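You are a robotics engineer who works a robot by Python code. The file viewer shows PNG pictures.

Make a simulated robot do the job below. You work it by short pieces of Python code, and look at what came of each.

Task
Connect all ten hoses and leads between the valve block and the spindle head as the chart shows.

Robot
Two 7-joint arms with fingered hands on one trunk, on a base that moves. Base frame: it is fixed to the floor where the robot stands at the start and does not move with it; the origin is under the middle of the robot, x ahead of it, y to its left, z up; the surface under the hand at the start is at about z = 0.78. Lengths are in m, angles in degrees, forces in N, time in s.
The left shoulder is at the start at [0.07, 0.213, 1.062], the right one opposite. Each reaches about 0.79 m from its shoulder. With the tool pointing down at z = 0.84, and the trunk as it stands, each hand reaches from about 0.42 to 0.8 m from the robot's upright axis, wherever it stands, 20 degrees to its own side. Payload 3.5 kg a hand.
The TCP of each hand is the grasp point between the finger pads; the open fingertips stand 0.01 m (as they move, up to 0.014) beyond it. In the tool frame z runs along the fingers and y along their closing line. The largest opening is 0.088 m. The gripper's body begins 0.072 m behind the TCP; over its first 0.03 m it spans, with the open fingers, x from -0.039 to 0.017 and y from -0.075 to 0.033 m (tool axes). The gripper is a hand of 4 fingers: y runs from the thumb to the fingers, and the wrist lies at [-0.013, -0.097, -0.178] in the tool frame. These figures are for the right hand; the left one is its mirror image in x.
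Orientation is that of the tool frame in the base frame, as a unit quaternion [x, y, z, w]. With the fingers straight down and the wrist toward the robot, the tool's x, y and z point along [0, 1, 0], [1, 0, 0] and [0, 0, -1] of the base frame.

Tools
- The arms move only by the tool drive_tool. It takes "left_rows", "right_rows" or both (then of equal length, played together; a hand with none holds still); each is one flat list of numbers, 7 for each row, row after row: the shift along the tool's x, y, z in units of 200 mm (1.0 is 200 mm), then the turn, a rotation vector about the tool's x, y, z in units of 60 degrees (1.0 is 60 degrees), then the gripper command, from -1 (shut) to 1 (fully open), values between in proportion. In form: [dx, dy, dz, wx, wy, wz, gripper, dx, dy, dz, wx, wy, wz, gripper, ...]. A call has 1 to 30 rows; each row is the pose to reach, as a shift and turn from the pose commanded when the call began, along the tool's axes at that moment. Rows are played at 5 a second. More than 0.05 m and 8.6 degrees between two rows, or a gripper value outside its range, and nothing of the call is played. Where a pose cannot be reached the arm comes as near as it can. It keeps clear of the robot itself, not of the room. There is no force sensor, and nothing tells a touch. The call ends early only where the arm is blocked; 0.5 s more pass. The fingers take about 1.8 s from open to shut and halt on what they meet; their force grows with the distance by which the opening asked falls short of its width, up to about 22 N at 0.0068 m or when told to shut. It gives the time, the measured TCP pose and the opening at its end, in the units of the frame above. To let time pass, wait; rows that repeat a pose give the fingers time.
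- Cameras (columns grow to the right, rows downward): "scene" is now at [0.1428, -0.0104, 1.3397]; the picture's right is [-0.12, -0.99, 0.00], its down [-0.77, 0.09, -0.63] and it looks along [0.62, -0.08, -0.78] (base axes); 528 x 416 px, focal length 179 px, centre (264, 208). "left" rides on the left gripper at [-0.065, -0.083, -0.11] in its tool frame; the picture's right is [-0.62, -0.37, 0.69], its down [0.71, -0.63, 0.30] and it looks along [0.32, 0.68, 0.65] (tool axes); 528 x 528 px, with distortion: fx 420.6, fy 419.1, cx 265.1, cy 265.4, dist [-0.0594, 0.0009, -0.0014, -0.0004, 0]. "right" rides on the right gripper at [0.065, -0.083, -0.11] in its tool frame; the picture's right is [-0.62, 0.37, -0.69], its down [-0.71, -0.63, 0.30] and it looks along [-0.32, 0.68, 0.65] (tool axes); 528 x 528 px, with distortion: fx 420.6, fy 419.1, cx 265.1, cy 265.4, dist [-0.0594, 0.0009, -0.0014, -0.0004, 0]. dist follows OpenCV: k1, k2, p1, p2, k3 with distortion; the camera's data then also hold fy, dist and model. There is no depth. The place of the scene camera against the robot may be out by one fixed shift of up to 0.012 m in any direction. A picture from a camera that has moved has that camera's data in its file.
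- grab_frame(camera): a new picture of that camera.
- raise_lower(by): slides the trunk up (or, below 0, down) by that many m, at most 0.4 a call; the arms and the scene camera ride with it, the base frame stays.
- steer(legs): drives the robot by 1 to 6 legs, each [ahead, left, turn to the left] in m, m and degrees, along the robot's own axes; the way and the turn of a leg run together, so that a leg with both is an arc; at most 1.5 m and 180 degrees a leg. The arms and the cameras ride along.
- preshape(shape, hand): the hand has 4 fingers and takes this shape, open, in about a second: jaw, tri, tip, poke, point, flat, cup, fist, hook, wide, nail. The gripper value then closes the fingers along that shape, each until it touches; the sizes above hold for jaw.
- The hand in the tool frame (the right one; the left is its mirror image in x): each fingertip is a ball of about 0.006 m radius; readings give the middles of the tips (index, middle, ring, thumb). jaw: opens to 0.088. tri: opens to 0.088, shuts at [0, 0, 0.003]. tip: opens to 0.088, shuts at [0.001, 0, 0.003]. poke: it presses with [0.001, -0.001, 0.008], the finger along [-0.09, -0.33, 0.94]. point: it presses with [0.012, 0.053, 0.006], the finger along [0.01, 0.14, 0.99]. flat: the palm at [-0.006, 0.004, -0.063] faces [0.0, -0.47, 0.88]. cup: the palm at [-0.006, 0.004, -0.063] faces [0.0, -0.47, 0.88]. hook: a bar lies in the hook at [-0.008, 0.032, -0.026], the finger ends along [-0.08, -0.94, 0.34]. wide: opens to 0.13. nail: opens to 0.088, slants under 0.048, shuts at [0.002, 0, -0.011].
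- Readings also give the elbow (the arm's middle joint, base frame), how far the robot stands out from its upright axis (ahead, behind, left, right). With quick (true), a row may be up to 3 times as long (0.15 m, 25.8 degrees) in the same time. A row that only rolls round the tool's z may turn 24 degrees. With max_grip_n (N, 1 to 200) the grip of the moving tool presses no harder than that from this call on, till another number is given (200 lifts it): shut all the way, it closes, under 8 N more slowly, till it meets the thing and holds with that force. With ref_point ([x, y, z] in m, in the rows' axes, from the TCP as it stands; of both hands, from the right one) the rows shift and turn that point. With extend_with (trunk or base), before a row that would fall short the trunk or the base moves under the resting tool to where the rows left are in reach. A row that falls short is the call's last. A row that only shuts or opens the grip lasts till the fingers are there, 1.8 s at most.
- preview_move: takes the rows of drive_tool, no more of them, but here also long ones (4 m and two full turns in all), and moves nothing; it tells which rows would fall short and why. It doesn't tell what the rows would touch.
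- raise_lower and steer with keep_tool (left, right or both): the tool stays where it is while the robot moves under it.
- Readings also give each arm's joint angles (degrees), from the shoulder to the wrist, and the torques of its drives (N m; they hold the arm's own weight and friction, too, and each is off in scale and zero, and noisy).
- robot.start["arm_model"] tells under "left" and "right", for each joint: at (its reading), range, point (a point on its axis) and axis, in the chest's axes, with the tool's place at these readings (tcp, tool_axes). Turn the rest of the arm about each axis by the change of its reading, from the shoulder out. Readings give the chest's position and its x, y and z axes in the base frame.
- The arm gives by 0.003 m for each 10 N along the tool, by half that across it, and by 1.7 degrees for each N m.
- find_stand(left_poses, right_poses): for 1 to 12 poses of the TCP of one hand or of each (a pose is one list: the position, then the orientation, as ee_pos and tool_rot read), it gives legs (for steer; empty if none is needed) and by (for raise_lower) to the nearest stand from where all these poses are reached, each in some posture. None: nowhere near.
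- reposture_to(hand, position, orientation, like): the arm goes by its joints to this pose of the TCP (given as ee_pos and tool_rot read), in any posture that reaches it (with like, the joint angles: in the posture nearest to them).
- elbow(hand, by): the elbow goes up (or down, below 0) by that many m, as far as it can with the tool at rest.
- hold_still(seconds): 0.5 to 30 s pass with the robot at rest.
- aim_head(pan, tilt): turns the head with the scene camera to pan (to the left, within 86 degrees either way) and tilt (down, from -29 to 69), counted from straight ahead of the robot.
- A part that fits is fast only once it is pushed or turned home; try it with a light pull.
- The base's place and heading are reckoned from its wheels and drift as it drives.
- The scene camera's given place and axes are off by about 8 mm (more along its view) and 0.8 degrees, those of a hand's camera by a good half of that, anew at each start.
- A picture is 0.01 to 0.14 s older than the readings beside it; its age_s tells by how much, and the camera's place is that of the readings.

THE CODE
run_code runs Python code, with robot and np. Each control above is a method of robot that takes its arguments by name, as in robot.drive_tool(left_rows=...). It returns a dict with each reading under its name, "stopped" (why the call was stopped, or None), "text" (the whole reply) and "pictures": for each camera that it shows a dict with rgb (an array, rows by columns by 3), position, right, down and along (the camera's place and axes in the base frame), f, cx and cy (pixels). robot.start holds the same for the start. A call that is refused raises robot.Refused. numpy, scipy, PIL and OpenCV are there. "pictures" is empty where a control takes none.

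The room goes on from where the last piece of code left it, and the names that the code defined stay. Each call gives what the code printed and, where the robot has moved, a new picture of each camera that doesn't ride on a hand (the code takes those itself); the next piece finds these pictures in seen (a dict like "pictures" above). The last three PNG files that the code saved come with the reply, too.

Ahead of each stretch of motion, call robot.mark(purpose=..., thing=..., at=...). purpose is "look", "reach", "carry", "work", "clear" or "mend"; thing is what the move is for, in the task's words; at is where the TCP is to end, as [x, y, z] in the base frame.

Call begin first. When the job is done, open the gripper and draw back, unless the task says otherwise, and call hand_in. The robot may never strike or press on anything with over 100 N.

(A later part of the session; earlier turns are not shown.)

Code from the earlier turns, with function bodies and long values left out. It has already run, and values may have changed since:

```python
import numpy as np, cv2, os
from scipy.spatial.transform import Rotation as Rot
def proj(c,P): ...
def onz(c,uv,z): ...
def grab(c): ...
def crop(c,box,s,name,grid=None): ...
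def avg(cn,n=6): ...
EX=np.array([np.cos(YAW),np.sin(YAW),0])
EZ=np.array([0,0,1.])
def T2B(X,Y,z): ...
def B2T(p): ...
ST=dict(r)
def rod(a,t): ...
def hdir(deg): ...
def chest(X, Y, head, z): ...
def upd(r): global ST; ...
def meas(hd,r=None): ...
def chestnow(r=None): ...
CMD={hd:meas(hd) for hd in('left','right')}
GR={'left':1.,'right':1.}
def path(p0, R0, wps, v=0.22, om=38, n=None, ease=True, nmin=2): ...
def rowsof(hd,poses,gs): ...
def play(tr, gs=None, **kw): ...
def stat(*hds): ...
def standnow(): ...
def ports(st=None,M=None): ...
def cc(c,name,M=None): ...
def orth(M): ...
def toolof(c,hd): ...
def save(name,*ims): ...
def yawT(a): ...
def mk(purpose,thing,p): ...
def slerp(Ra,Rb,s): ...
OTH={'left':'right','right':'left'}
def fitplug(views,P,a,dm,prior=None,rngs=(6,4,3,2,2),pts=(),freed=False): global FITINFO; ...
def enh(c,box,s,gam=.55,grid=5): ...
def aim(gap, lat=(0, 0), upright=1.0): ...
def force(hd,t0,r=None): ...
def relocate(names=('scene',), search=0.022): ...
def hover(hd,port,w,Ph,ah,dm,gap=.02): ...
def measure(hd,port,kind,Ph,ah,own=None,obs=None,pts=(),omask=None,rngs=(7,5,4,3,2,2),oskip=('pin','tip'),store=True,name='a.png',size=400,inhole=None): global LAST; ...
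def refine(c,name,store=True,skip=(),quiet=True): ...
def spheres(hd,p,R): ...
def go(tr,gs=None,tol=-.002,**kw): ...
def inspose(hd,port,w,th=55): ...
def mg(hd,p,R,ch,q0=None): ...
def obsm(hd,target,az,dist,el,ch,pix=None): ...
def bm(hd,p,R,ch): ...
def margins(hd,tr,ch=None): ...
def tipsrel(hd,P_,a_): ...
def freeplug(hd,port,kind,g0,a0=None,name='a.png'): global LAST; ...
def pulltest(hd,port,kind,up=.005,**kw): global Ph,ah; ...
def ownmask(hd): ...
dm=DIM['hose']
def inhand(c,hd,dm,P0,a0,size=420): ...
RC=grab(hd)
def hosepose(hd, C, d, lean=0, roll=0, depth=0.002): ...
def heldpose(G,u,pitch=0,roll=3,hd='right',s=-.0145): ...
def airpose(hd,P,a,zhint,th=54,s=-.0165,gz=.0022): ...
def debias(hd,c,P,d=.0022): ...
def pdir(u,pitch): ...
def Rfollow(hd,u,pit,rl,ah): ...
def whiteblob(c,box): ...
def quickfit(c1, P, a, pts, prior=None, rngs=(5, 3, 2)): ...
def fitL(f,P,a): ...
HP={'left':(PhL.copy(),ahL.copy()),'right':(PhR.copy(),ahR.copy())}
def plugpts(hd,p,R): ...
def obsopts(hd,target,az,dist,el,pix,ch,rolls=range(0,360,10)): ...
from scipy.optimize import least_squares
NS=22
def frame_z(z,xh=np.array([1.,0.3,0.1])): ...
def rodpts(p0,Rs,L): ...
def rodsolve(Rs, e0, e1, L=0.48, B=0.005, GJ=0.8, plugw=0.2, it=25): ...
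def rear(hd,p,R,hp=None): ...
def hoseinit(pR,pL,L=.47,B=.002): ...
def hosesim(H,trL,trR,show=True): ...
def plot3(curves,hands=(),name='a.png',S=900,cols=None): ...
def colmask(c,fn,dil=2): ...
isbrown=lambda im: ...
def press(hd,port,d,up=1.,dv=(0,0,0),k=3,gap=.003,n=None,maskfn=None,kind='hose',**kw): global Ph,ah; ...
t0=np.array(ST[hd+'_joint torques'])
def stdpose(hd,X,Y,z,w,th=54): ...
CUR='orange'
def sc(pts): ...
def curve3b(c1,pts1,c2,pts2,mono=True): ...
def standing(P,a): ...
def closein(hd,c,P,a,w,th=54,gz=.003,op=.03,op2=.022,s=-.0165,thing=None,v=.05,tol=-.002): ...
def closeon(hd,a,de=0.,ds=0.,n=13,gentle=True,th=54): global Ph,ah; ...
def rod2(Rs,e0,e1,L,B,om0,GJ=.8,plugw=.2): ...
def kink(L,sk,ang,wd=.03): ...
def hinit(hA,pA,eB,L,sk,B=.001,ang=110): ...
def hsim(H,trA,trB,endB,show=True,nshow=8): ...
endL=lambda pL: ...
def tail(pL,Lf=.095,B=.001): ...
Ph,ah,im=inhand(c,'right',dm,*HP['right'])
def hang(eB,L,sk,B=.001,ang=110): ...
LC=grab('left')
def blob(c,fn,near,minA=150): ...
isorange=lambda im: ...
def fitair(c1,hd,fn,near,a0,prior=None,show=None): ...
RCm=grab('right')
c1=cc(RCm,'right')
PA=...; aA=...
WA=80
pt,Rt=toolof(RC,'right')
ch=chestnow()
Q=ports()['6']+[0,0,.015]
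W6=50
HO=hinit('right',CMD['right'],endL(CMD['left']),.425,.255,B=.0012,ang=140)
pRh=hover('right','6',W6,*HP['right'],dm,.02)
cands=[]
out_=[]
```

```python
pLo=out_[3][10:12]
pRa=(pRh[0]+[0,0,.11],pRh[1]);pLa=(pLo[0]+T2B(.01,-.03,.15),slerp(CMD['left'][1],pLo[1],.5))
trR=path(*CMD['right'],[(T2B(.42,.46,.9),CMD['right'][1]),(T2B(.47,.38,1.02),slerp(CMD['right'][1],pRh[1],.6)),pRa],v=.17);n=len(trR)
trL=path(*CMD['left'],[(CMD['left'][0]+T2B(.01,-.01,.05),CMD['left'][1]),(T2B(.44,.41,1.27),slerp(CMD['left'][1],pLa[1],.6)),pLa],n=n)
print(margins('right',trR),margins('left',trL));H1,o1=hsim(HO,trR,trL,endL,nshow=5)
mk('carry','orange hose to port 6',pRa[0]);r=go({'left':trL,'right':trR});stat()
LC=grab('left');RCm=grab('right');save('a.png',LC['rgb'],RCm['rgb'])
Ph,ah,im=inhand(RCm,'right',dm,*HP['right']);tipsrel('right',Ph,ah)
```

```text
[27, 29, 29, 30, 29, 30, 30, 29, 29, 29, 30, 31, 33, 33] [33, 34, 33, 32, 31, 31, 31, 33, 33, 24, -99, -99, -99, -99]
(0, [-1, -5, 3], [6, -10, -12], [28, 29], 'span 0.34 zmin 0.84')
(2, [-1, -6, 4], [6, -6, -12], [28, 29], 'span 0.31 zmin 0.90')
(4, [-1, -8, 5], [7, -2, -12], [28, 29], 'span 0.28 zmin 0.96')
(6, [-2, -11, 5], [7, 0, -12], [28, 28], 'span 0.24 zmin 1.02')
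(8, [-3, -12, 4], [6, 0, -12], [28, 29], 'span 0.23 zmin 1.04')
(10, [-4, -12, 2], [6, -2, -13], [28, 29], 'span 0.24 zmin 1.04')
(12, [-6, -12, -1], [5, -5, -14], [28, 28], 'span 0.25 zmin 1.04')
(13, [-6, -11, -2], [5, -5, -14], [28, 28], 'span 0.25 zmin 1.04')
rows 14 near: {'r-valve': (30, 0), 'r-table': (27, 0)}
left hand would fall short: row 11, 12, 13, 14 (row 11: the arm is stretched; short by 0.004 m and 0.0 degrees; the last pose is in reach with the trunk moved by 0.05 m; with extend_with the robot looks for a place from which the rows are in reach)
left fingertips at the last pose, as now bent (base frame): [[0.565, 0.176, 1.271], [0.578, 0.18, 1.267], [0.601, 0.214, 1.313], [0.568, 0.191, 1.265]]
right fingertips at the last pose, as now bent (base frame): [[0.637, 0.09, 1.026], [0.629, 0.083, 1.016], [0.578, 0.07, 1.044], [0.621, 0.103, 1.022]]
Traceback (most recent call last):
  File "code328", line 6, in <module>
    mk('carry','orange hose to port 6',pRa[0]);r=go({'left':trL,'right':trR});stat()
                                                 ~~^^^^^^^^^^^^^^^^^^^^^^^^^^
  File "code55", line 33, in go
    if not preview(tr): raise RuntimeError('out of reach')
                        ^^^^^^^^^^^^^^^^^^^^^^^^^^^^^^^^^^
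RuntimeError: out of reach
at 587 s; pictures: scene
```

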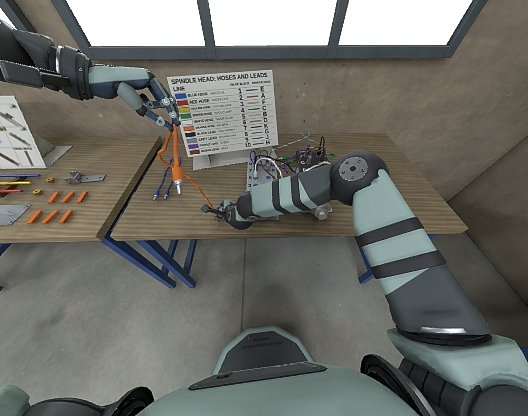

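```python
pLa=(T2B(.462,.365,1.25),pLa[1])
trL=path(*CMD['left'],[(CMD['left'][0]+T2B(.01,-.01,.05),CMD['left'][1]),(T2B(.425,.415,1.26),slerp(CMD['left'][1],pLa[1],.6)),pLa],n=n)
print(margins('left',trL))
mk('carry','orange hose to port 6',pRa[0]);r=go({'left':trL,'right':trR});stat()
LC=grab('left');RCm=grab('right');save('a.png',LC['rgb'],RCm['rgb'])
Ph,ah,im=inhand(RCm,'right',dm,*HP['right']);tipsrel('right',Ph,ah)
```

```text
[33, 35, 34, 33, 32, 31, 31, 31, 32, 33, 34, 34, 31, 29]
rows 14 near: {'r-valve': (30, 0), 'r-table': (27, 0)}
left T [0.4604 0.3641 1.2499] err mm [-1.6 -0.9 -0.1] deg 0.46 open 0.0 q [133.2, 11.0, 59.8, 35.9, 12.6, -73.0, -43.7] elb [0.16 0.57 1.25]
right T [0.5699 0.2757 1.0243] err mm [-0.3 -0.3  1.8] deg 0.33 open 0.0078 q [126.4, 18.2, 58.4, 84.5, 50.6, 16.4, 37.9] elb [0.22 0.05 1.22]
axis at grip [ 2.2 -0.6  1.9] theta 47.1 [26]
index s -19.3 e 4.2 y 10.3 r 11.1
middle s -10.7 e -5.4 y 10.1 r 11.4
thumb s -16.1 e -1.3 y -10.1 r 10.2
at 592 s; pictures: scene, a.png
```

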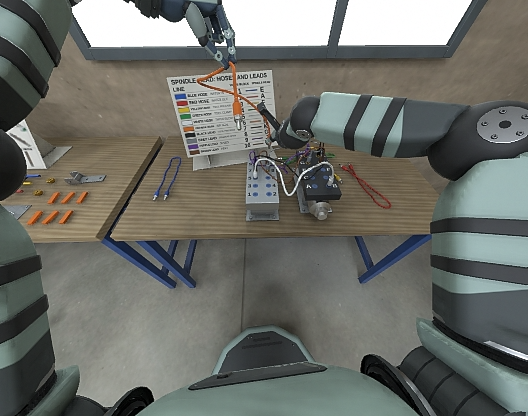

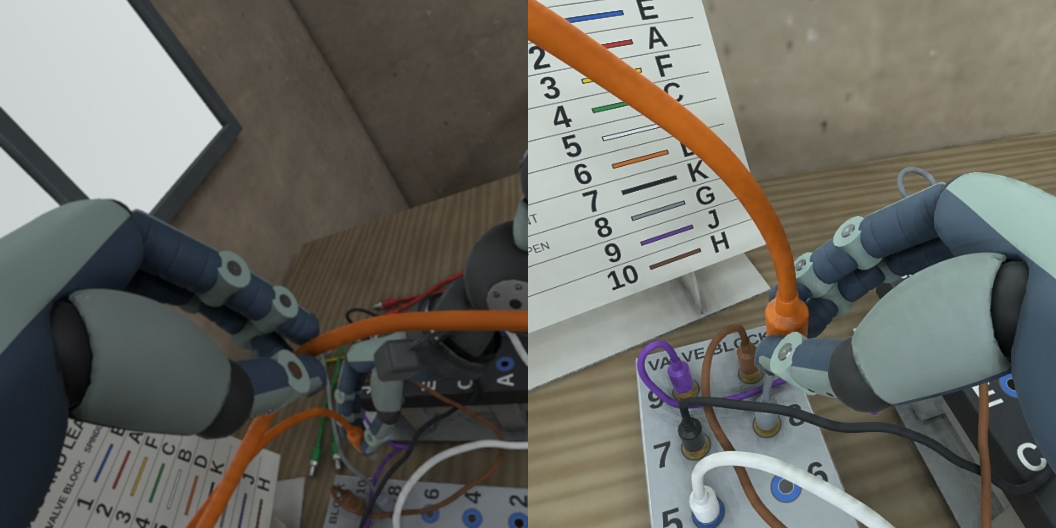

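```python
relocate(('left','right'));cl=refine(LC,'left',False);cr=refine(RCm,'right',False)
Wr=[(172,490),(170,470),(185,460),(215,458),(255,470),(300,497),(335,523)];Wl=[(402,527),(398,505),(403,485),(420,465),(450,450),(490,444),(525,446)]
for q in curve3b(cr,Wr,cl,Wl):print('white',B2T(q[:3]).round(3),round(q[3]*1e3,1))
Kr=[(155,402),(200,404),(260,411),(320,426),(380,436),(420,453),(455,475)];Kl=[(378,520),(386,490),(398,465),(420,445),(440,425),(455,412)]
for q in curve3b(cr,Kr,cl,Kl):print('black',B2T(q[:3]).round(3),round(q[3]*1e3,1))
print(B2T(ports()['6']))
```

```text
stand [-0.116  0.306  4.8    1.061] offset [-5.7 -1.2  0.1  0.1  0.1  5. ] [['4', 'A'], ['6']] res 0.8
l:4,A 0.3mm/0.1px r:6 0.2mm/0.0px white [0.554 0.323 0.95 ] 1.8
white [0.545 0.319 0.987] 0.9
white [0.552 0.313 0.975] 1.2
white [0.553 0.302 0.967] 0.0
white [0.539 0.29  0.981] 0.1
white [0.523 0.278 0.986] 0.1
white [0.513 0.269 0.982] 0.0
black [0.581 0.323 0.963] 6.8
black [0.617 0.302 0.89 ] 3.7
black [0.592 0.27  0.917] 0.0
black [0.568 0.245 0.928] 0.1
black [0.567 0.2   0.886] 0.0
black [0.547 0.184 0.892] 0.0
black [0.521 0.199 0.936] 2.8
[0.5709 0.2787 0.8594]
at 592 s; pictures: none, as the robot has not moved
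```

```python
hd='right';pRh=hover('right','6',W6,Ph,ah,dm,.014)
trR=path(*CMD['right'],[pRh],v=.075);trL=path(*CMD['left'],[(pLo[0]+[0,0,.07],slerp(CMD['left'][1],pLo[1],.7)),pLo],n=len(trR))
mk('carry','orange hose to port 6',pRh[0]);r=go({'left':trL,'right':trR})
Ph,ah=measure('right','6','hose',Ph,ah,oskip=());tipsrel('right',Ph,ah);save('b.png',LAST['obs']['rgb'],LAST['own']['rgb'])
```

```text
rows 10 near: {'r-plugs': (19, 9)}
r:4,6 0.5mm/0.0px l:2,3,4,6,D,E,F 0.8mm/0.1px tip-port T mm [-0.9 -1.2 14.6] nut gap 30.1 tilt [ 0.9 -0.3] in hand [-10.6  -0.3  14.1] [-0.728  0.028  0.685] [26, 34]
index s -18.8 e 4.1 y 10.5 r 11.2
middle s -10.2 e -5.6 y 10.1 r 11.6
thumb s -15.9 e -1.5 y -9.9 r 10.0
at 595 s; pictures: scene, a.png, b.png
```

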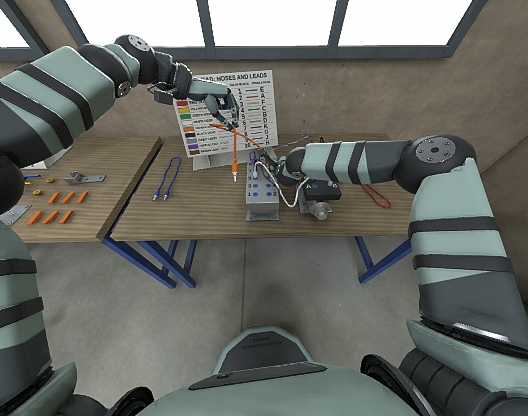

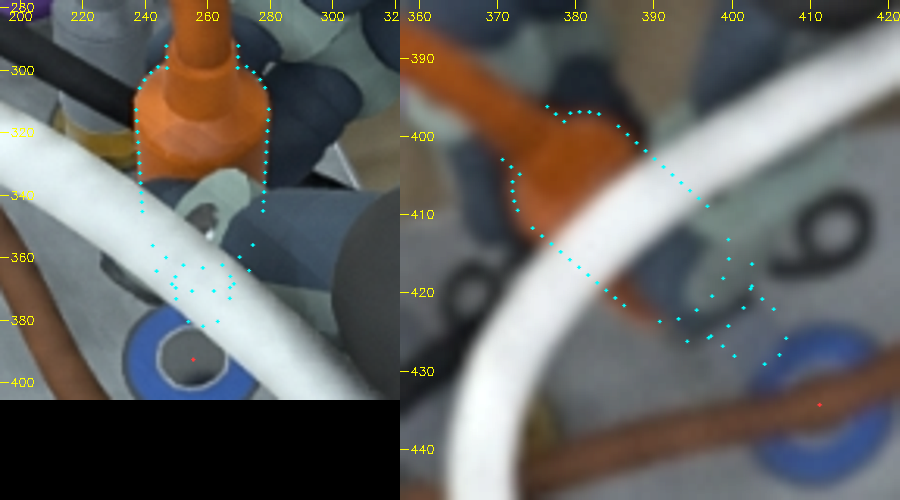

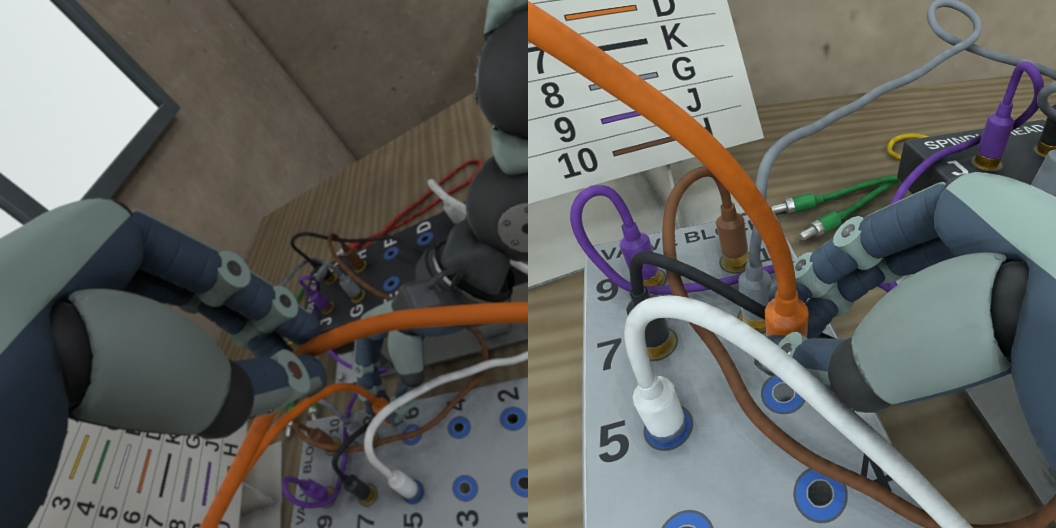

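```python
iswhite=lambda im:(im.min(2)>165)&(np.ptp(im,axis=2)<22)
def enter(hd,port,depth=.009,upright=.8,maskfn=None,gap=.008):
    global Ph,ah,t0
    t0=np.array(ST[hd+'_joint torques'])
    p1,R1_=aim(.004,upright=upright);p2,_=aim(-depth,upright=upright);mk('work',CUR+' hose into port '+port,p2)
    r=play({hd:path(*CMD[hd],[(p1,R1_)],n=3)+path(p1,R1_,[(p2,R1_)],n=4)});print('F',force(hd,t0),r[hd+'_opening'])
    OB=grab(OTH[hd])
    Ph,ah=measure(hd,port,'hose',Ph,ah,obs=OB,omask=colmask(OB,maskfn,1) if maskfn else None,rngs=(5,4,3,2,2),store=False,inhole=gap);print('give',(B2T(LAST['p']-CMD[hd][0])*1e3).round(1));tipsrel(hd,Ph,ah)
enter('right','6',maskfn=iswhite)
```

```text
F [-0.4 -1.1 12.9] 0.0075
r:4 1.3mm/0.0px l:1,2,3,4,C,D,E,F 0.5mm/0.5px tip-port T mm [0.1 0.  0.4] nut gap 15.9 tilt [-3.9 -0.3] in hand [-10.8  -0.5  13.4] [-0.769 -0.035  0.638] [20, 18]
give [ 0.1 -0.8  9.3]
index s -21.2 e 4.8 y 9.8 r 10.9
middle s -10.2 e -5.6 y 9.7 r 11.2
thumb s -16.4 e -0.1 y -10.2 r 10.2
at 597 s; pictures: scene, a.png
```

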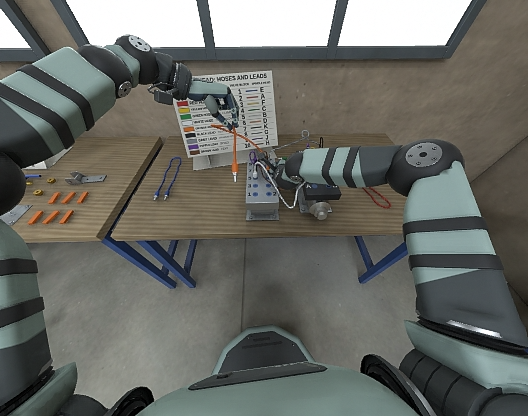

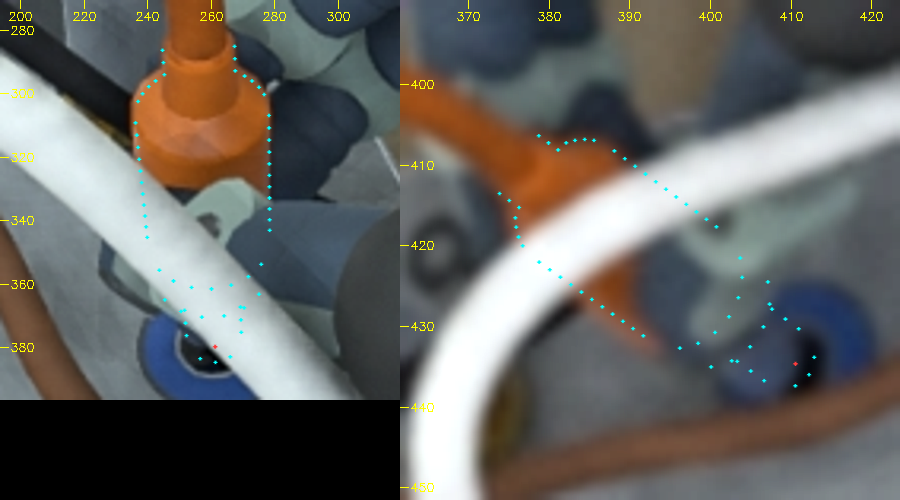

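```python
OBp=LAST['obs'];cbp=LAST['cb'];Q=LAST['Q']
p,R=CMD[hd];p2=p+[0,0,.0135];mk('mend','orange hose over port 6',p2);r=play({hd:path(p,R,[(p2,R)],n=3)});print(force(hd,t0))
OB=avg('left',3);OW=grab('right')
save('a.png',enh(OBp,(390,415,425,450),14),enh(OB,(390,415,425,450),14),enh(OW,(225,345,295,415),7))
```

```text
[ 1.9  0.6 -1.4]
at 598 s; pictures: scene, a.png
```

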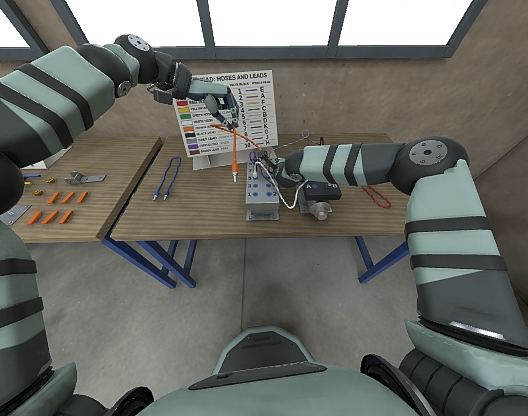

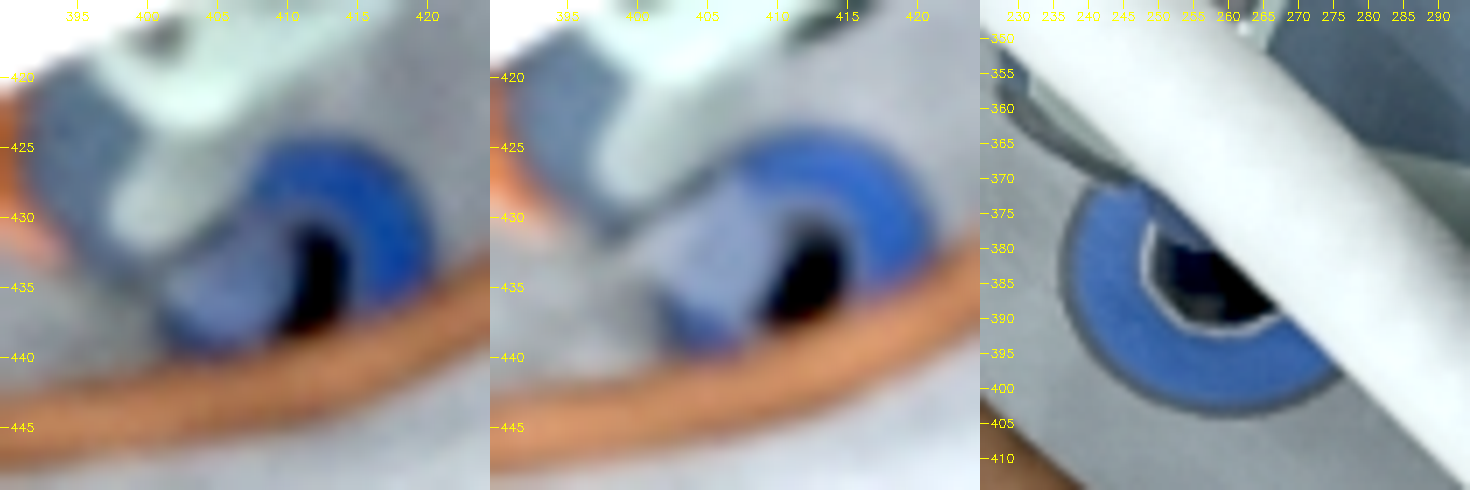

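```python
co=refine(OW,'right',False);cb=refine(OB,'left',False)
print('hole px',proj(cb,Q),proj(co,Q),proj(cbp,Q))
# take each camera's residual at this port out
s=least_squares(lambda x:np.r_[(proj(co,x)-proj(co,Q)+[258,382.5]-[257.5,371])/2,proj(cb,x)-proj(cb,Q)+[410.6,433.6]-[406,432.9]],Q+[0,0,.005],x_scale=.001);print('ball',(B2T(s.x-Q)*1e3).round(1),s.fun.round(2))
print('pressed',(B2T(onz(cbp,proj(cbp,Q)-[410.6,434.2]+[406,434.4],Q[2]+.0035)-Q)*1e3).round(1))
print('now at z 6.5',(B2T(onz(cb,proj(cb,Q)-[410.6,433.6]+[406,432.9],Q[2]+.0065)-Q)*1e3).round(1))
Ph,ah=measure('right','6','hose',Ph,ah,own=OW,obs=OB,omask=colmask(OB,iswhite,1),pts=[(.0125,proj(cb,Q)-[410.6,433.6]+[406,432.9],.2)],rngs=(4,3,2,2),store=False);tipsrel('right',Ph,ah)
```

```text
r:4 0.4mm/0.0px l:2,3,4,D,E,F 0.9mm/0.1px hole px [411.3079 433.975 ] [259.6264 382.6542] [410.4812 434.5504]
ball [ 5.1 -1.5 -0.2] [ 0.07  0.37 -0.39 -0.03]
pressed [2.7 1.3 3.5]
now at z 6.5 [1.1 2.  6.5]
r:4 0.4mm/0.0px l:2,3,4,D,E,F 0.9mm/0.1px tip-port T mm [0.  2.8 5.2] nut gap 20.7 tilt [-2.6  3.5] in hand [-9.5 -1.1 14.7] [-0.716 -0.052  0.697] [25, 31]
index s -21.0 e 4.6 y 10.0 r 11.0
middle s -10.8 e -6.6 y 10.0 r 12.0
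thumb s -15.9 e -1.9 y -9.9 r 10.1
at 598 s; pictures: a.png
```

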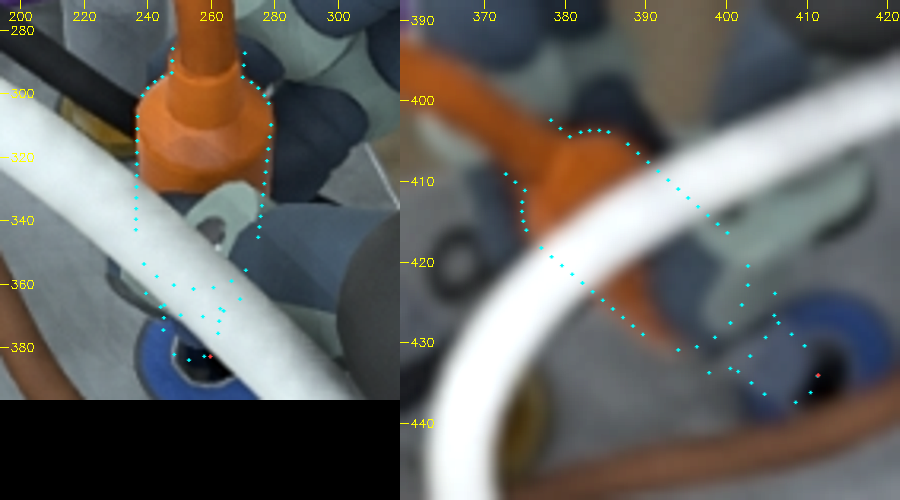

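```python
p,R=CMD[hd];p1=p+T2B(-.0025,-.001,0);p2=p1-[0,0,.0095];mk('work','orange hose into port 6',p2)
r=play({hd:[(p1,R),(p1,R)]+path(p1,R,[(p2,R)],n=3)});print(force(hd,t0))
OB=grab('left');Ph,ah=measure(hd,'6','hose',Ph,ah,obs=OB,omask=colmask(OB,iswhite,1),rngs=(5,4,3,2,2),store=False,inhole=.011);print('give',(B2T(LAST['p']-CMD[hd][0])*1e3).round(1));tipsrel(hd,Ph,ah)
```

```text
[-2.6 -0.3  4. ]
r:4 0.2mm/0.0px l:1,2,3,4,C,D,E,F 0.8mm/0.3px tip-port T mm [ 0.  -0.  -3.4] nut gap 12.1 tilt [0. 2.] in hand [-9.3  0.1 14.3] [-0.711 -0.001  0.703] [26, 29]
give [ 0.1 -1.3  1.1]
index s -19.9 e 4.9 y 9.8 r 11.0
middle s -9.9 e -6.5 y 9.4 r 11.4
thumb s -16.0 e -1.7 y -10.4 r 10.5
at 599 s; pictures: scene, a.png
```

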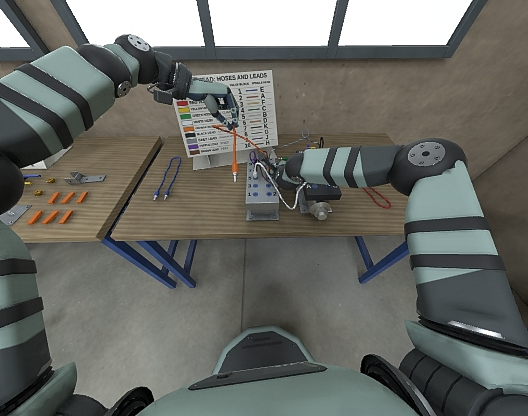

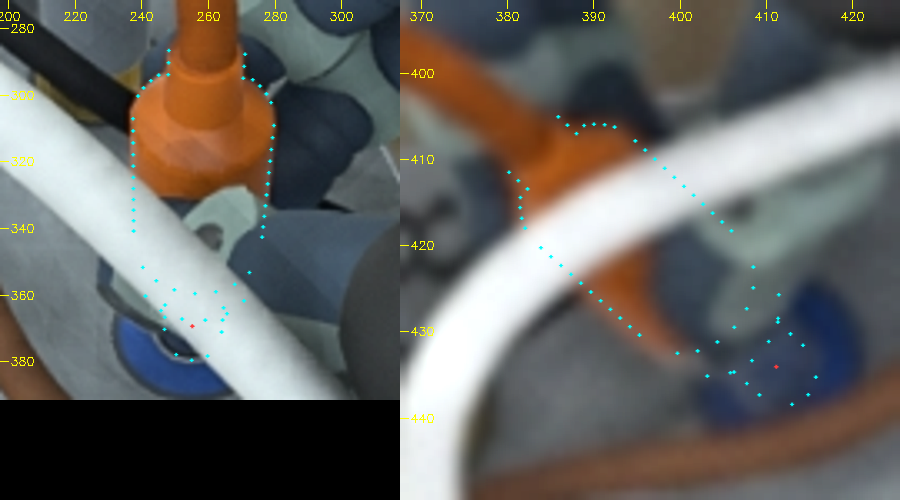

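```python
press('right','6',.010,up=.7,k=4,n=17,maskfn=iswhite,gap=.007,dv=(-.0005,0,0))
```

```text
F [0.8 0.2 8.3] 0.0068
r:3,4 1.4mm/0.1px l:1,2,3,4,C,D,E,F 0.7mm/0.1px tip-port T mm [ 0.1  0.3 -8.3] nut gap 7.2 tilt [0.4 2.3] in hand [-9.   0.5 15. ] [-0.699 -0.017  0.715] [24, 27]
give [-0.3 -1.7  6.4]
index s -19.2 e 3.7 y 9.3 r 10.0
middle s -10.3 e -6.2 y 8.0 r 10.1
thumb s -16.7 e -0.4 y -11.3 r 11.3
at 600 s; pictures: scene, a.png
```

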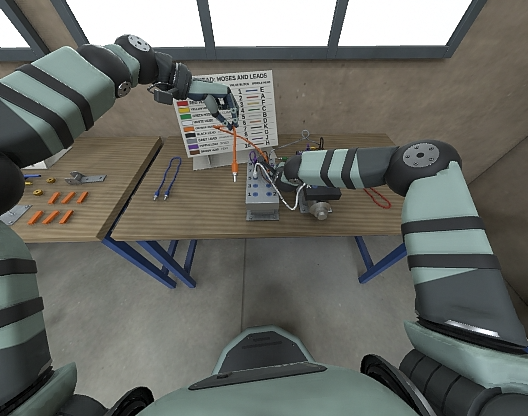

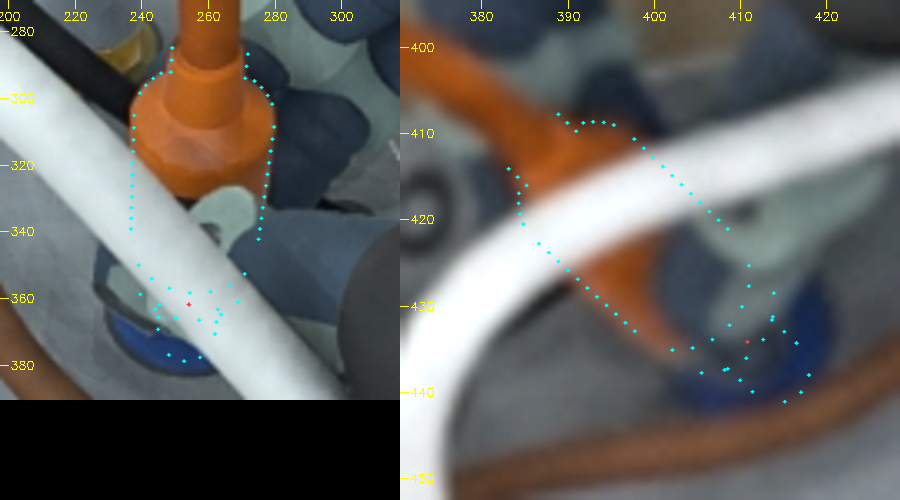

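```python
press('right','6',.0115,up=.6,k=4,maskfn=iswhite,gap=.002,dv=(0,.0005,0))
```

```text
F [-0.6 -1.5 16.6] 0.007
r:3,4 0.5mm/0.1px l:1,2,3,4,A,C,D,E,F 1.1mm/0.2px tip-port T mm [  0.2  -0.2 -13.3] nut gap 2.2 tilt [ 0.6 -1. ] in hand [-8.3  0.4 13.4] [-0.716  0.008  0.698] [22, 24]
give [ 0.1 -1.6 11.3]
index s -17.4 e 3.8 y 9.8 r 10.5
middle s -8.3 e -5.8 y 8.3 r 10.2
thumb s -15.3 e -0.2 y -10.8 r 10.8
at 601 s; pictures: scene, a.png
```

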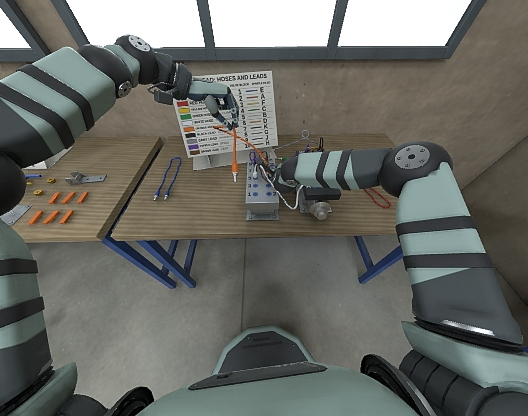

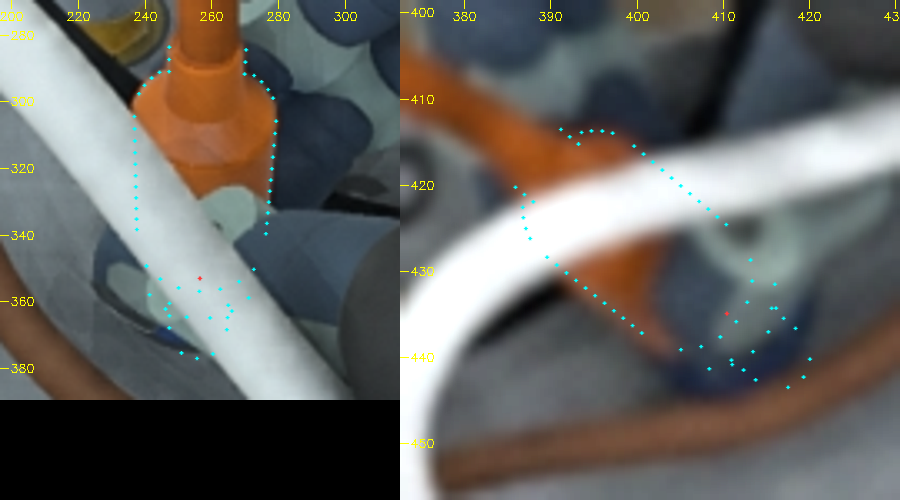

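```python
press('right','6',.003,up=0,k=2,maskfn=iswhite,gap=.0015)
g=pulltest('right','6','hose',up=.0045,omask=colmask(LAST['obs'],iswhite,1));tipsrel(hd,Ph,ah)
```

```text
time_s: 601.8
left_ee_pos: [0.5698, 0.2167, 1.1213]
left_tool_rot: [0.979, 0.073, -0.075, 0.174]
left_opening: 0.0
left_shape: tri
left_fingertips: [[-0.0092, 0.0054, 0.0037], [0.0044, 0.0037, 0.0036], [0.0212, -0.003, -0.0553], [-0.002, -0.0088, 0.003]]
left_joint angles: [126.5, 19.1, 54.6, 55.4, 3.8, -60.0, -55.0]
left_joint torques: [14.39, -0.85, 4.55, -4.29, -0.82, 0.13, 0.0]
left_elbow: [0.3452, 0.5343, 1.2182]
right_ee_pos: [0.6258, 0.0951, 0.8754]
right_tool_rot: [0.887, 0.252, 0.374, -0.1]
right_opening: 0.007
right_shape: tri
right_fingertips: [[0.0069, 0.0101, 0.004], [-0.0063, 0.0 ['right']
F [-0.3 -0.6 19. ] 0.007
r:3,4 1.2mm/0.1px l:1,2,3,4,A,C,D,E,F 1.0mm/0.1px tip-port T mm [  0.3  -0.4 -13. ] nut gap 2.5 tilt [ 1.3 -1.4] in hand [-7.6  0.3 12.7] [-0.716  0.022  0.698] [22, 27]
give [-0.7 -1.6  0.8]
index s -16.2 e 3.9 y 10.1 r 10.8
middle s -7.2 e -5.8 y 8.5 r 10.3
thumb s -15.6 e -0.6 y -10.2 r 10.2
pull F [3.9 1.3 9.2]
r:3,4 1.0mm/0.1px l:1,2,3,4,A,C,D,E,F 0.3mm/0.2px tip-port T mm [  0.1  -0.1 -13.7] nut gap 1.8 tilt [ 0.  -0.7] in hand [-8.1  0.5 13.6] [-0.714  0.     0.7  ] [22, 27]
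index s -17.5 e 3.6 y 9.6 r 10.2
middle s -8.5 e -6.0 y 8.2 r 10.1
thumb s -15.9 e -1.2 y -10.9 r 11.0
at 603 s; pictures: scene, a.png, c.png
```

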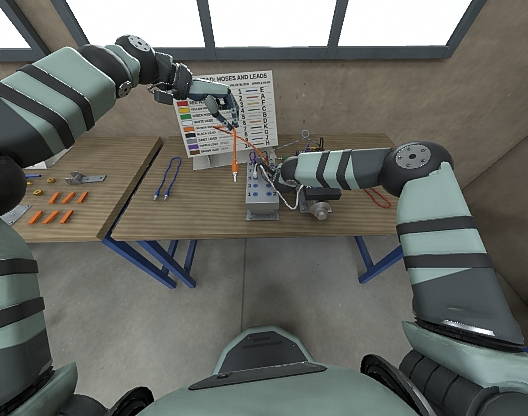

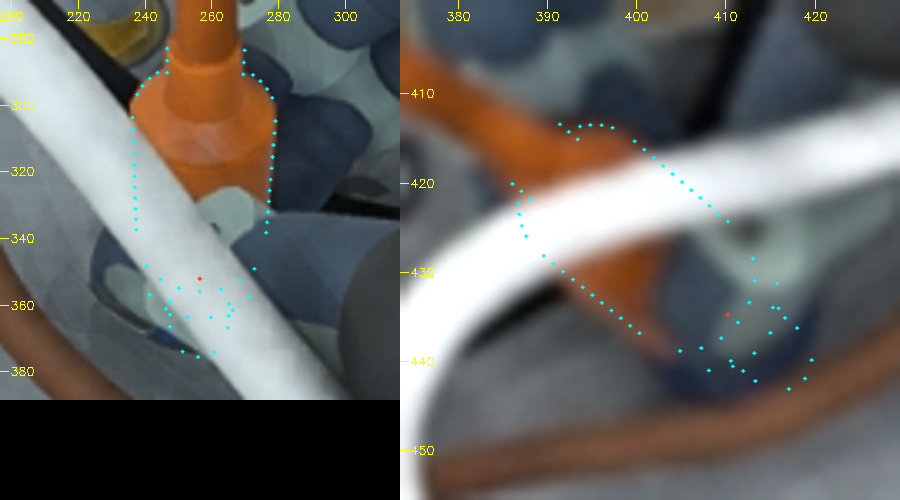

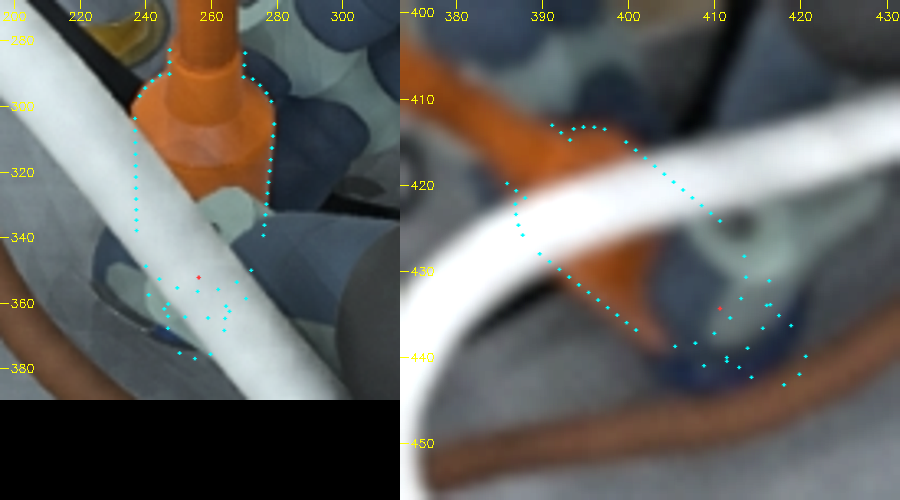

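```python
import re,ast
def resync(hd):
    def tips(row):
        t=robot.preview_move(**{hd+'_rows':row+[GR[hd]]})['text'];m=re.search(hd+r' fingertips at the last pose[^:]*: (\[\[.*?\]\])',t);return np.array(ast.literal_eval(m.group(1)))
    R=np.array([(tips([*(2.*np.eye(3)[i]),0,0,0])-tips([*(-2.*np.eye(3)[i]),0,0,0])).mean(0)/.8 for i in range(3)]).T;R=orth(R)
    F=np.array(ST[hd+'_fingertips']);ps=[]
    for i in range(6):
        d=np.random.uniform(-.05,.05,3);ps.append((tips([*(d/.2),0,0,0])-(F+d)@R.T).mean(0))
    p=np.mean(ps,0);print('resync',hd,(B2T(p-CMD[hd][0])*1e3).round(1),round(np.degrees(Rot.from_matrix(R.T@CMD[hd][1]).magnitude()),2));return p,R
resync('left');pr_=resync('right');stat('right')
```

```text
resync left [-1.4 -1.   0.2] 0.23
resync right [ -1.6   0.3 -12. ] 1.11
right T [0.5685 0.2778 0.8758] err mm [ 0.2  0.8 -6.4] deg 0.4 open 0.007 q [111.9, 14.9, 50.5, 85.4, 41.1, 30.2, 40.1] elb [0.25 0.06 1.15]
at 603 s; pictures: scene
```

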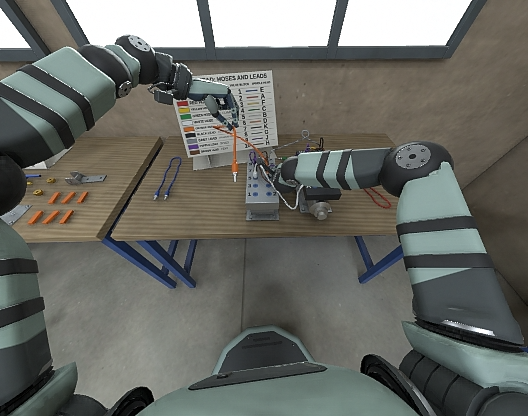

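```python
CMD['right']=pr_;CMD['left']=resync('left')
def play(tr,gs=None,**kw):
    gs=gs or {};N=max(len(v) for v in tr.values());T={};G={}
    for hd,v in tr.items():
        T[hd]=list(v)+[v[-1]]*(N-len(v));g=list(gs.get(hd,[GR[hd]]));G[hd]=g+[g[-1]]*(N-len(g))
    i=0
    while i<N:
        j=min(N,i+30)
        for hd in T:
            for k in range(i,j):
                if np.degrees(Rot.from_matrix(CMD[hd][1].T@T[hd][k][1]).magnitude())>170: j=min(j,k);break
        r=upd(robot.drive_tool(**{hd+'_rows':rowsof(hd,T[hd][i:j],G[hd][i:j]) for hd in T},**kw))
        for hd in T:
            CMD[hd]=T[hd][j-1];GR[hd]=G[hd][j-1]
        short=[hd for hd in T if np.linalg.norm(meas(hd)[0]-CMD[hd][0])>.02]
        if r['stopped'] or short:
            print('STOPPED',r['stopped'],short)
            for hd in T: CMD[hd]=resync(hd)
            return r
        i=j
    return r
g=pulltest('right','6','hose',up=.005,omask=colmask(LAST['obs'],iswhite,1));tipsrel(hd,Ph,ah);stat('right')
```

```text
resync left [-1.2 -1.1  0.4] 0.23
pull F [ 3.6  2.2 -5.6]
r:3,4 1.9mm/0.1px l:2,3,4,A,C,D,E,F 1.4mm/0.6px tip-port T mm [  0.4  -0.1 -13.4] nut gap 2.1 tilt [1.7 0.1] in hand [-8.8  0.8 15.2] [-0.682  0.02   0.731] [22, 28]
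index s -18.7 e 3.8 y 9.7 r 10.4
middle s -11.5 e -6.1 y 9.4 r 11.3
thumb s -16.8 e -1.4 y -10.6 r 10.7
right T [0.5681 0.276  0.8786] err mm [ 0.7 -0.8 -4.5] deg 0.45 open 0.0065 q [112.8, 15.0, 50.9, 85.9, 42.4, 29.1, 40.3] elb [0.25 0.06 1.16]
at 603 s; pictures: scene, c.png
```

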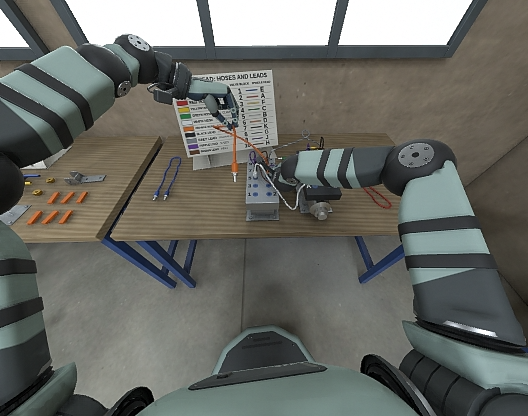

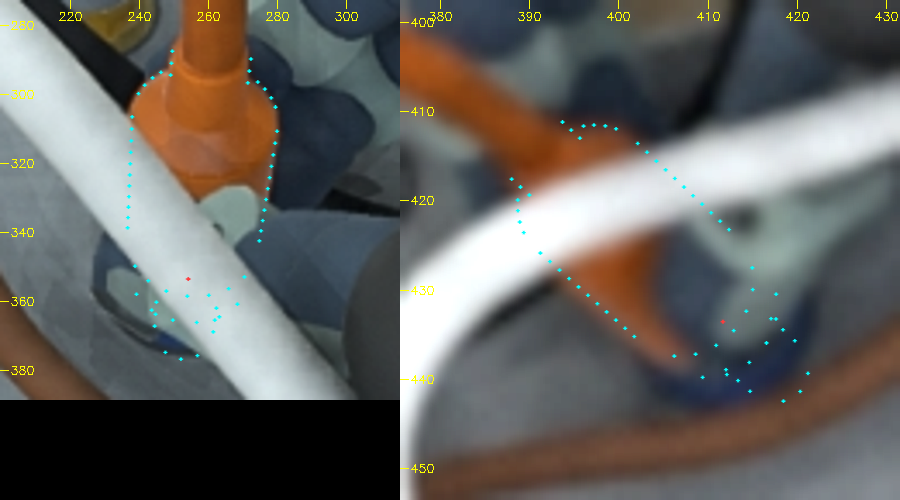

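```python
HP['right']=(Ph.copy(),ah.copy());pR6=CMD['right'];pLnow=CMD['left']
H1=dict(HO);H1,_=hsim(H1,[(T2B(.47,.38,1.02),slerp(pr_[1],pRh[1],1)),pRa,pRh,pR6],[(T2B(.425,.415,1.26),pLa[1]),pLa,pLnow,pLnow],endL,show=False)
A=LAST['obs']['rgb'].copy();A2=grab('scene');cs=cc(A2,'scene');A2=crop(A2,(180,80,340,240),3.3,None,20)
for u in proj(LAST['cb'],H1['PP']):cv2.circle(A,(int(np.clip(u[0],-50,600)),int(np.clip(u[1],-50,600))),3,(0,255,255),-1)
for u in proj(cs,H1['PP']):cv2.circle(A2,(int((u[0]-179.5)*3.3),int((u[1]-79.5)*3.3)),2,(0,255,255),-1)
for u in proj(cs,tail(pLnow)[0]):cv2.circle(A2,(int((u[0]-179.5)*3.3),int((u[1]-79.5)*3.3)),2,(0,255,0),-1)
save('a.png',A,A2)
ch=chestnow()
for yt in(-20,0,20,40):print(yt,[[mg('left',*hosepose('left',T2B(.52,.08,1.11),hdir(yt-90),lean,roll),ch) for lean in(-30,-15,0)] for roll in(15,35)])
```

```text
-20 [[-99, -99, -99], [-99, -99, -99]]
0 [[-99, -99, -99], [-99, -99, -99]]
20 [[-99, -99, -99], [-99, -99, -99]]
40 [[-99, -99, -99], [-99, -99, -99]]
at 603 s; pictures: a.png
```

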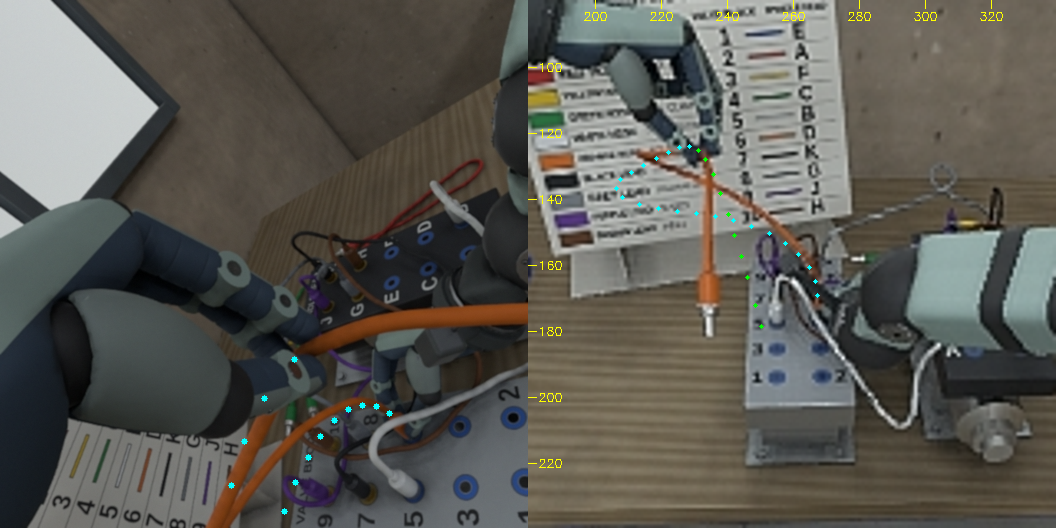

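```python
for st,pos in((standnow()[:3],(.45,.27,1.12)),((-.08,.16,0),(.49,.11,1.13)),((-.05,.12,-5),(.5,.1,1.13))):
    ch=chest(*st,1.06);print(np.round(st,2),'RD',bm('right',*inspose('right','D',90,50),ch),'LobsD',[obsm('left',ports()['D'],az,.33,38,ch) for az in(135,150,165)])
    for yt in(-30,-10,10,30):print('  ',yt,[[mg('left',*hosepose('left',T2B(*pos),hdir(yt-90),lean,roll),ch) for lean in(-30,-10,10)] for roll in(15,35,55)])
    print('  R',[bm('right',*stdpose('right',pos[0],pos[1]-.07,pos[2]-.11,w,50),ch) for w in(20,40,60,80)])
```

```text
[-0.12  0.31  4.8 ] RD 56 LobsD [34, 26, 11]
   -30 [[14, 25, 35], [20, 35, 45], [13, 34, 36]]
   -10 [[-99, 12, 28], [-99, 18, 32], [-99, 11, 35]]
   10 [[-99, -99, 15], [-99, -99, 17], [-99, -99, 9]]
   30 [[-99, -99, -99], [-99, -99, -99], [-99, -99, -99]]
  R [17, 22, 23, 31]
[-0.08  0.16  0.  ] RD 51 LobsD [43, 36, 26]
   -30 [[16, 28, 36], [18, 32, 43], [12, 33, 34]]
   -10 [[-99, 13, 28], [3, 17, 29], [-99, 11, 34]]
   10 [[-99, -99, 17], [-99, -99, 16], [-99, -99, 8]]
   30 [[-99, -99, -99], [-99, -99, -99], [-99, -99, -99]]
  R [18, 26, 28, 36]
[-0.05  0.12 -5.  ] RD 47 LobsD [31, 22, 21]
   -30 [[18, 24, 33], [16, 27, 34], [10, 21, 23]]
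   -10 [[8, 19, 24], [8, 16, 24], [-99, 10, 22]]
   10 [[-99, 8, 19], [-99, 8, 15], [-99, -99, 8]]
   30 [[-99, -99, 11], [-99, -99, 6], [-99, -99, -99]]
  R [15, 24, 29, 35]
at 603 s; pictures: none, as the robot has not moved
```

```python
SC=avg('scene',4);cs=cc(SC,'scene');pL=CMD['left'];Cp=pL[0]+pL[1]@[0,-.002,.003]
for z in(1.0,1.02,1.04,1.06):
    q=onz(cs,(234.3,166),z);print(z,B2T(q),'width px',round(179*.0144/((q-cs['position'])@cs['along']),1),'dist from pinch',np.linalg.norm(q-Cp).round(3))
save('a.png',crop(SC,(215,145,255,185),14,None,5))
```

```text
1.0 [0.4666 0.3833 1.    ] width px 4.8 dist from pinch 0.118
1.02 [0.4411 0.3787 1.02  ] width px 5.2 dist from pinch 0.104
1.04 [0.4156 0.3741 1.04  ] width px 5.5 dist from pinch 0.1
1.06 [0.39   0.3695 1.06  ] width px 5.9 dist from pinch 0.107
at 603 s; pictures: a.png
```

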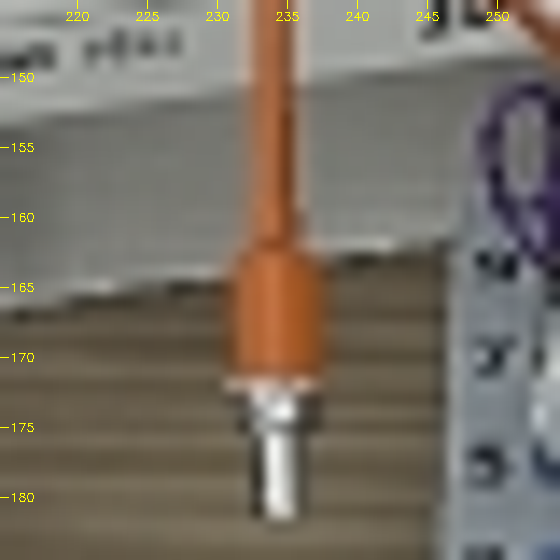

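```python
ch=chestnow();Cb=onz(cs,(234.3,166),1.062);ab=T2B(-.6,-.02,-.8);pL=CMD['left']
def tailpose(pLn,Cb=Cb,ab=ab,pL=pL,k=.55):
    # carry the present tail along with the hand; gravity takes back part of the tilt
    dR=pLn[1]@pL[1].T;rv=Rot.from_matrix(dR).as_rotvec();yaw=Rot.from_rotvec([0,0,rv[2]]).as_matrix();tl=Rot.from_matrix(dR@yaw.T).as_rotvec()
    f=lambda g:Rot.from_rotvec(tl*g).as_matrix()@yaw
    return pLn[0]+f(.75)@(Cb-pL[0]),f(k)@ab
def handgap(pa,pb):
    A,ra=spheres('left',*pa);B_,rb=spheres('right',*pb);return (np.linalg.norm(A[:,None]-B_[None],axis=2)-ra[:,None]-rb[None]).min()
for yt,lean,roll in((-20,-10,20),(-20,10,25),(-10,10,25),(-35,-10,25),(-35,-25,25)):
    pl=hosepose('left',T2B(.47,.27,1.15),hdir(yt-90),lean,roll);C_,a_=tailpose(pl);o=[]
    for w in(0,15,30,45,60,75,90):
        pr=airpose('right',C_+a_*.0165,a_,hdir(w),th=50);o.append((w,bm('right',*pr,ch),round(handgap(pl,pr)*1e3)))
    print(yt,lean,roll,mg('left',*pl,ch),B2T(C_).round(2),B2T(a_).round(2),o)
def archsim(pa,pb,na,nb,L=.53,sk=.255,B=.002,ang=140,side=1):
    Pa=ports()[pa]+[0,0,.0385];Pb=ports()[pb]+[0,0,.0385];u=(Pb-Pa)*[1,1,0];u/=np.linalg.norm(u);s=np.linspace(0,np.pi,NS+2)[1:-1]
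    Rs=np.array([np.array([u*np.cos(t)-EZ*np.sin(t),np.cross(EZ,u),EZ*np.cos(t)+u*np.sin(t)]).T for t in s]);Rs=rod(u,side*.5*np.sign(np.cross(u,EZ)@EX))@Rs;n0=yawT(u);om=kink(L,sk,ang)
    wrap=lambda x:(x+180)%360-180
    for f in(.0,.33,.66,1):
        F0=frame_z(EZ,hdir(n0+f*wrap(na-n0)));F1=frame_z(-EZ,hdir(n0+180+f*wrap(nb-n0-180)));Rs,PP,m0,m1=rod2(Rs,(Pa,F0),(Pb,F1),L,B,om)
    return PP,m0,m1
cur=[]
for nb in(-20,10,50,80):
    for side in(1,-1):
        PP,m0,m1=archsim('6','D',-82,nb,side=side);cur.append(PP);print(nb,side,B2T(PP[NS//2]).round(2),B2T(m1*1e3).round())
plot3(cur)
```

```text
-20 -10 20 21 [0.42 0.21 1.07] [-0.33 -0.32 -0.89] [(0, -99, 25), (15, 6, -2), (30, 11, -9), (45, 14, -23), (60, 19, -9), (75, 24, 9), (90, 28, 25)]
-20 10 25 36 [0.41 0.2  1.09] [-0.39 -0.43 -0.81] [(0, -99, -2), (15, -99, -9), (30, 9, -22), (45, 10, -5), (60, 14, 5), (75, 18, 25), (90, 22, 51)]
-10 10 25 31 [0.42 0.19 1.09] [-0.31 -0.49 -0.81] [(0, -99, 13), (15, -99, -7), (30, 10, -11), (45, 10, -21), (60, 14, 2), (75, 18, 10), (90, 22, 33)]
-35 -10 25 33 [0.41 0.22 1.07] [-0.36 -0.25 -0.9 ] [(0, -99, -8), (15, 7, -13), (30, 11, -24), (45, 14, -10), (60, 20, 11), (75, 25, 30), (90, 30, 53)]
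-35 -25 25 26 [0.42 0.23 1.06] [-0.27 -0.18 -0.94] [(0, -99, 2), (15, 11, -21), (30, 14, -24), (45, 18, -23), (60, 21, -10), (75, 28, 11), (90, 33, 34)]
-20 1 [0.39 0.24 1.03] [-24. -15.   6.]
-20 -1 [0.39 0.24 1.03] [-24. -15.   6.]
10 1 [0.4  0.23 1.05] [-22. -15.   4.]
10 -1 [0.4  0.23 1.05] [-22. -15.   4.]
50 1 [0.41 0.23 1.07] [-19. -14.   1.]
50 -1 [0.41 0.23 1.07] [-19. -14.   1.]
80 1 [0.67 0.19 1.1 ] [-12.  17.   1.]
80 -1 [0.42 0.23 1.08] [-18. -13.  -1.]
at 603 s; pictures: a.png
```

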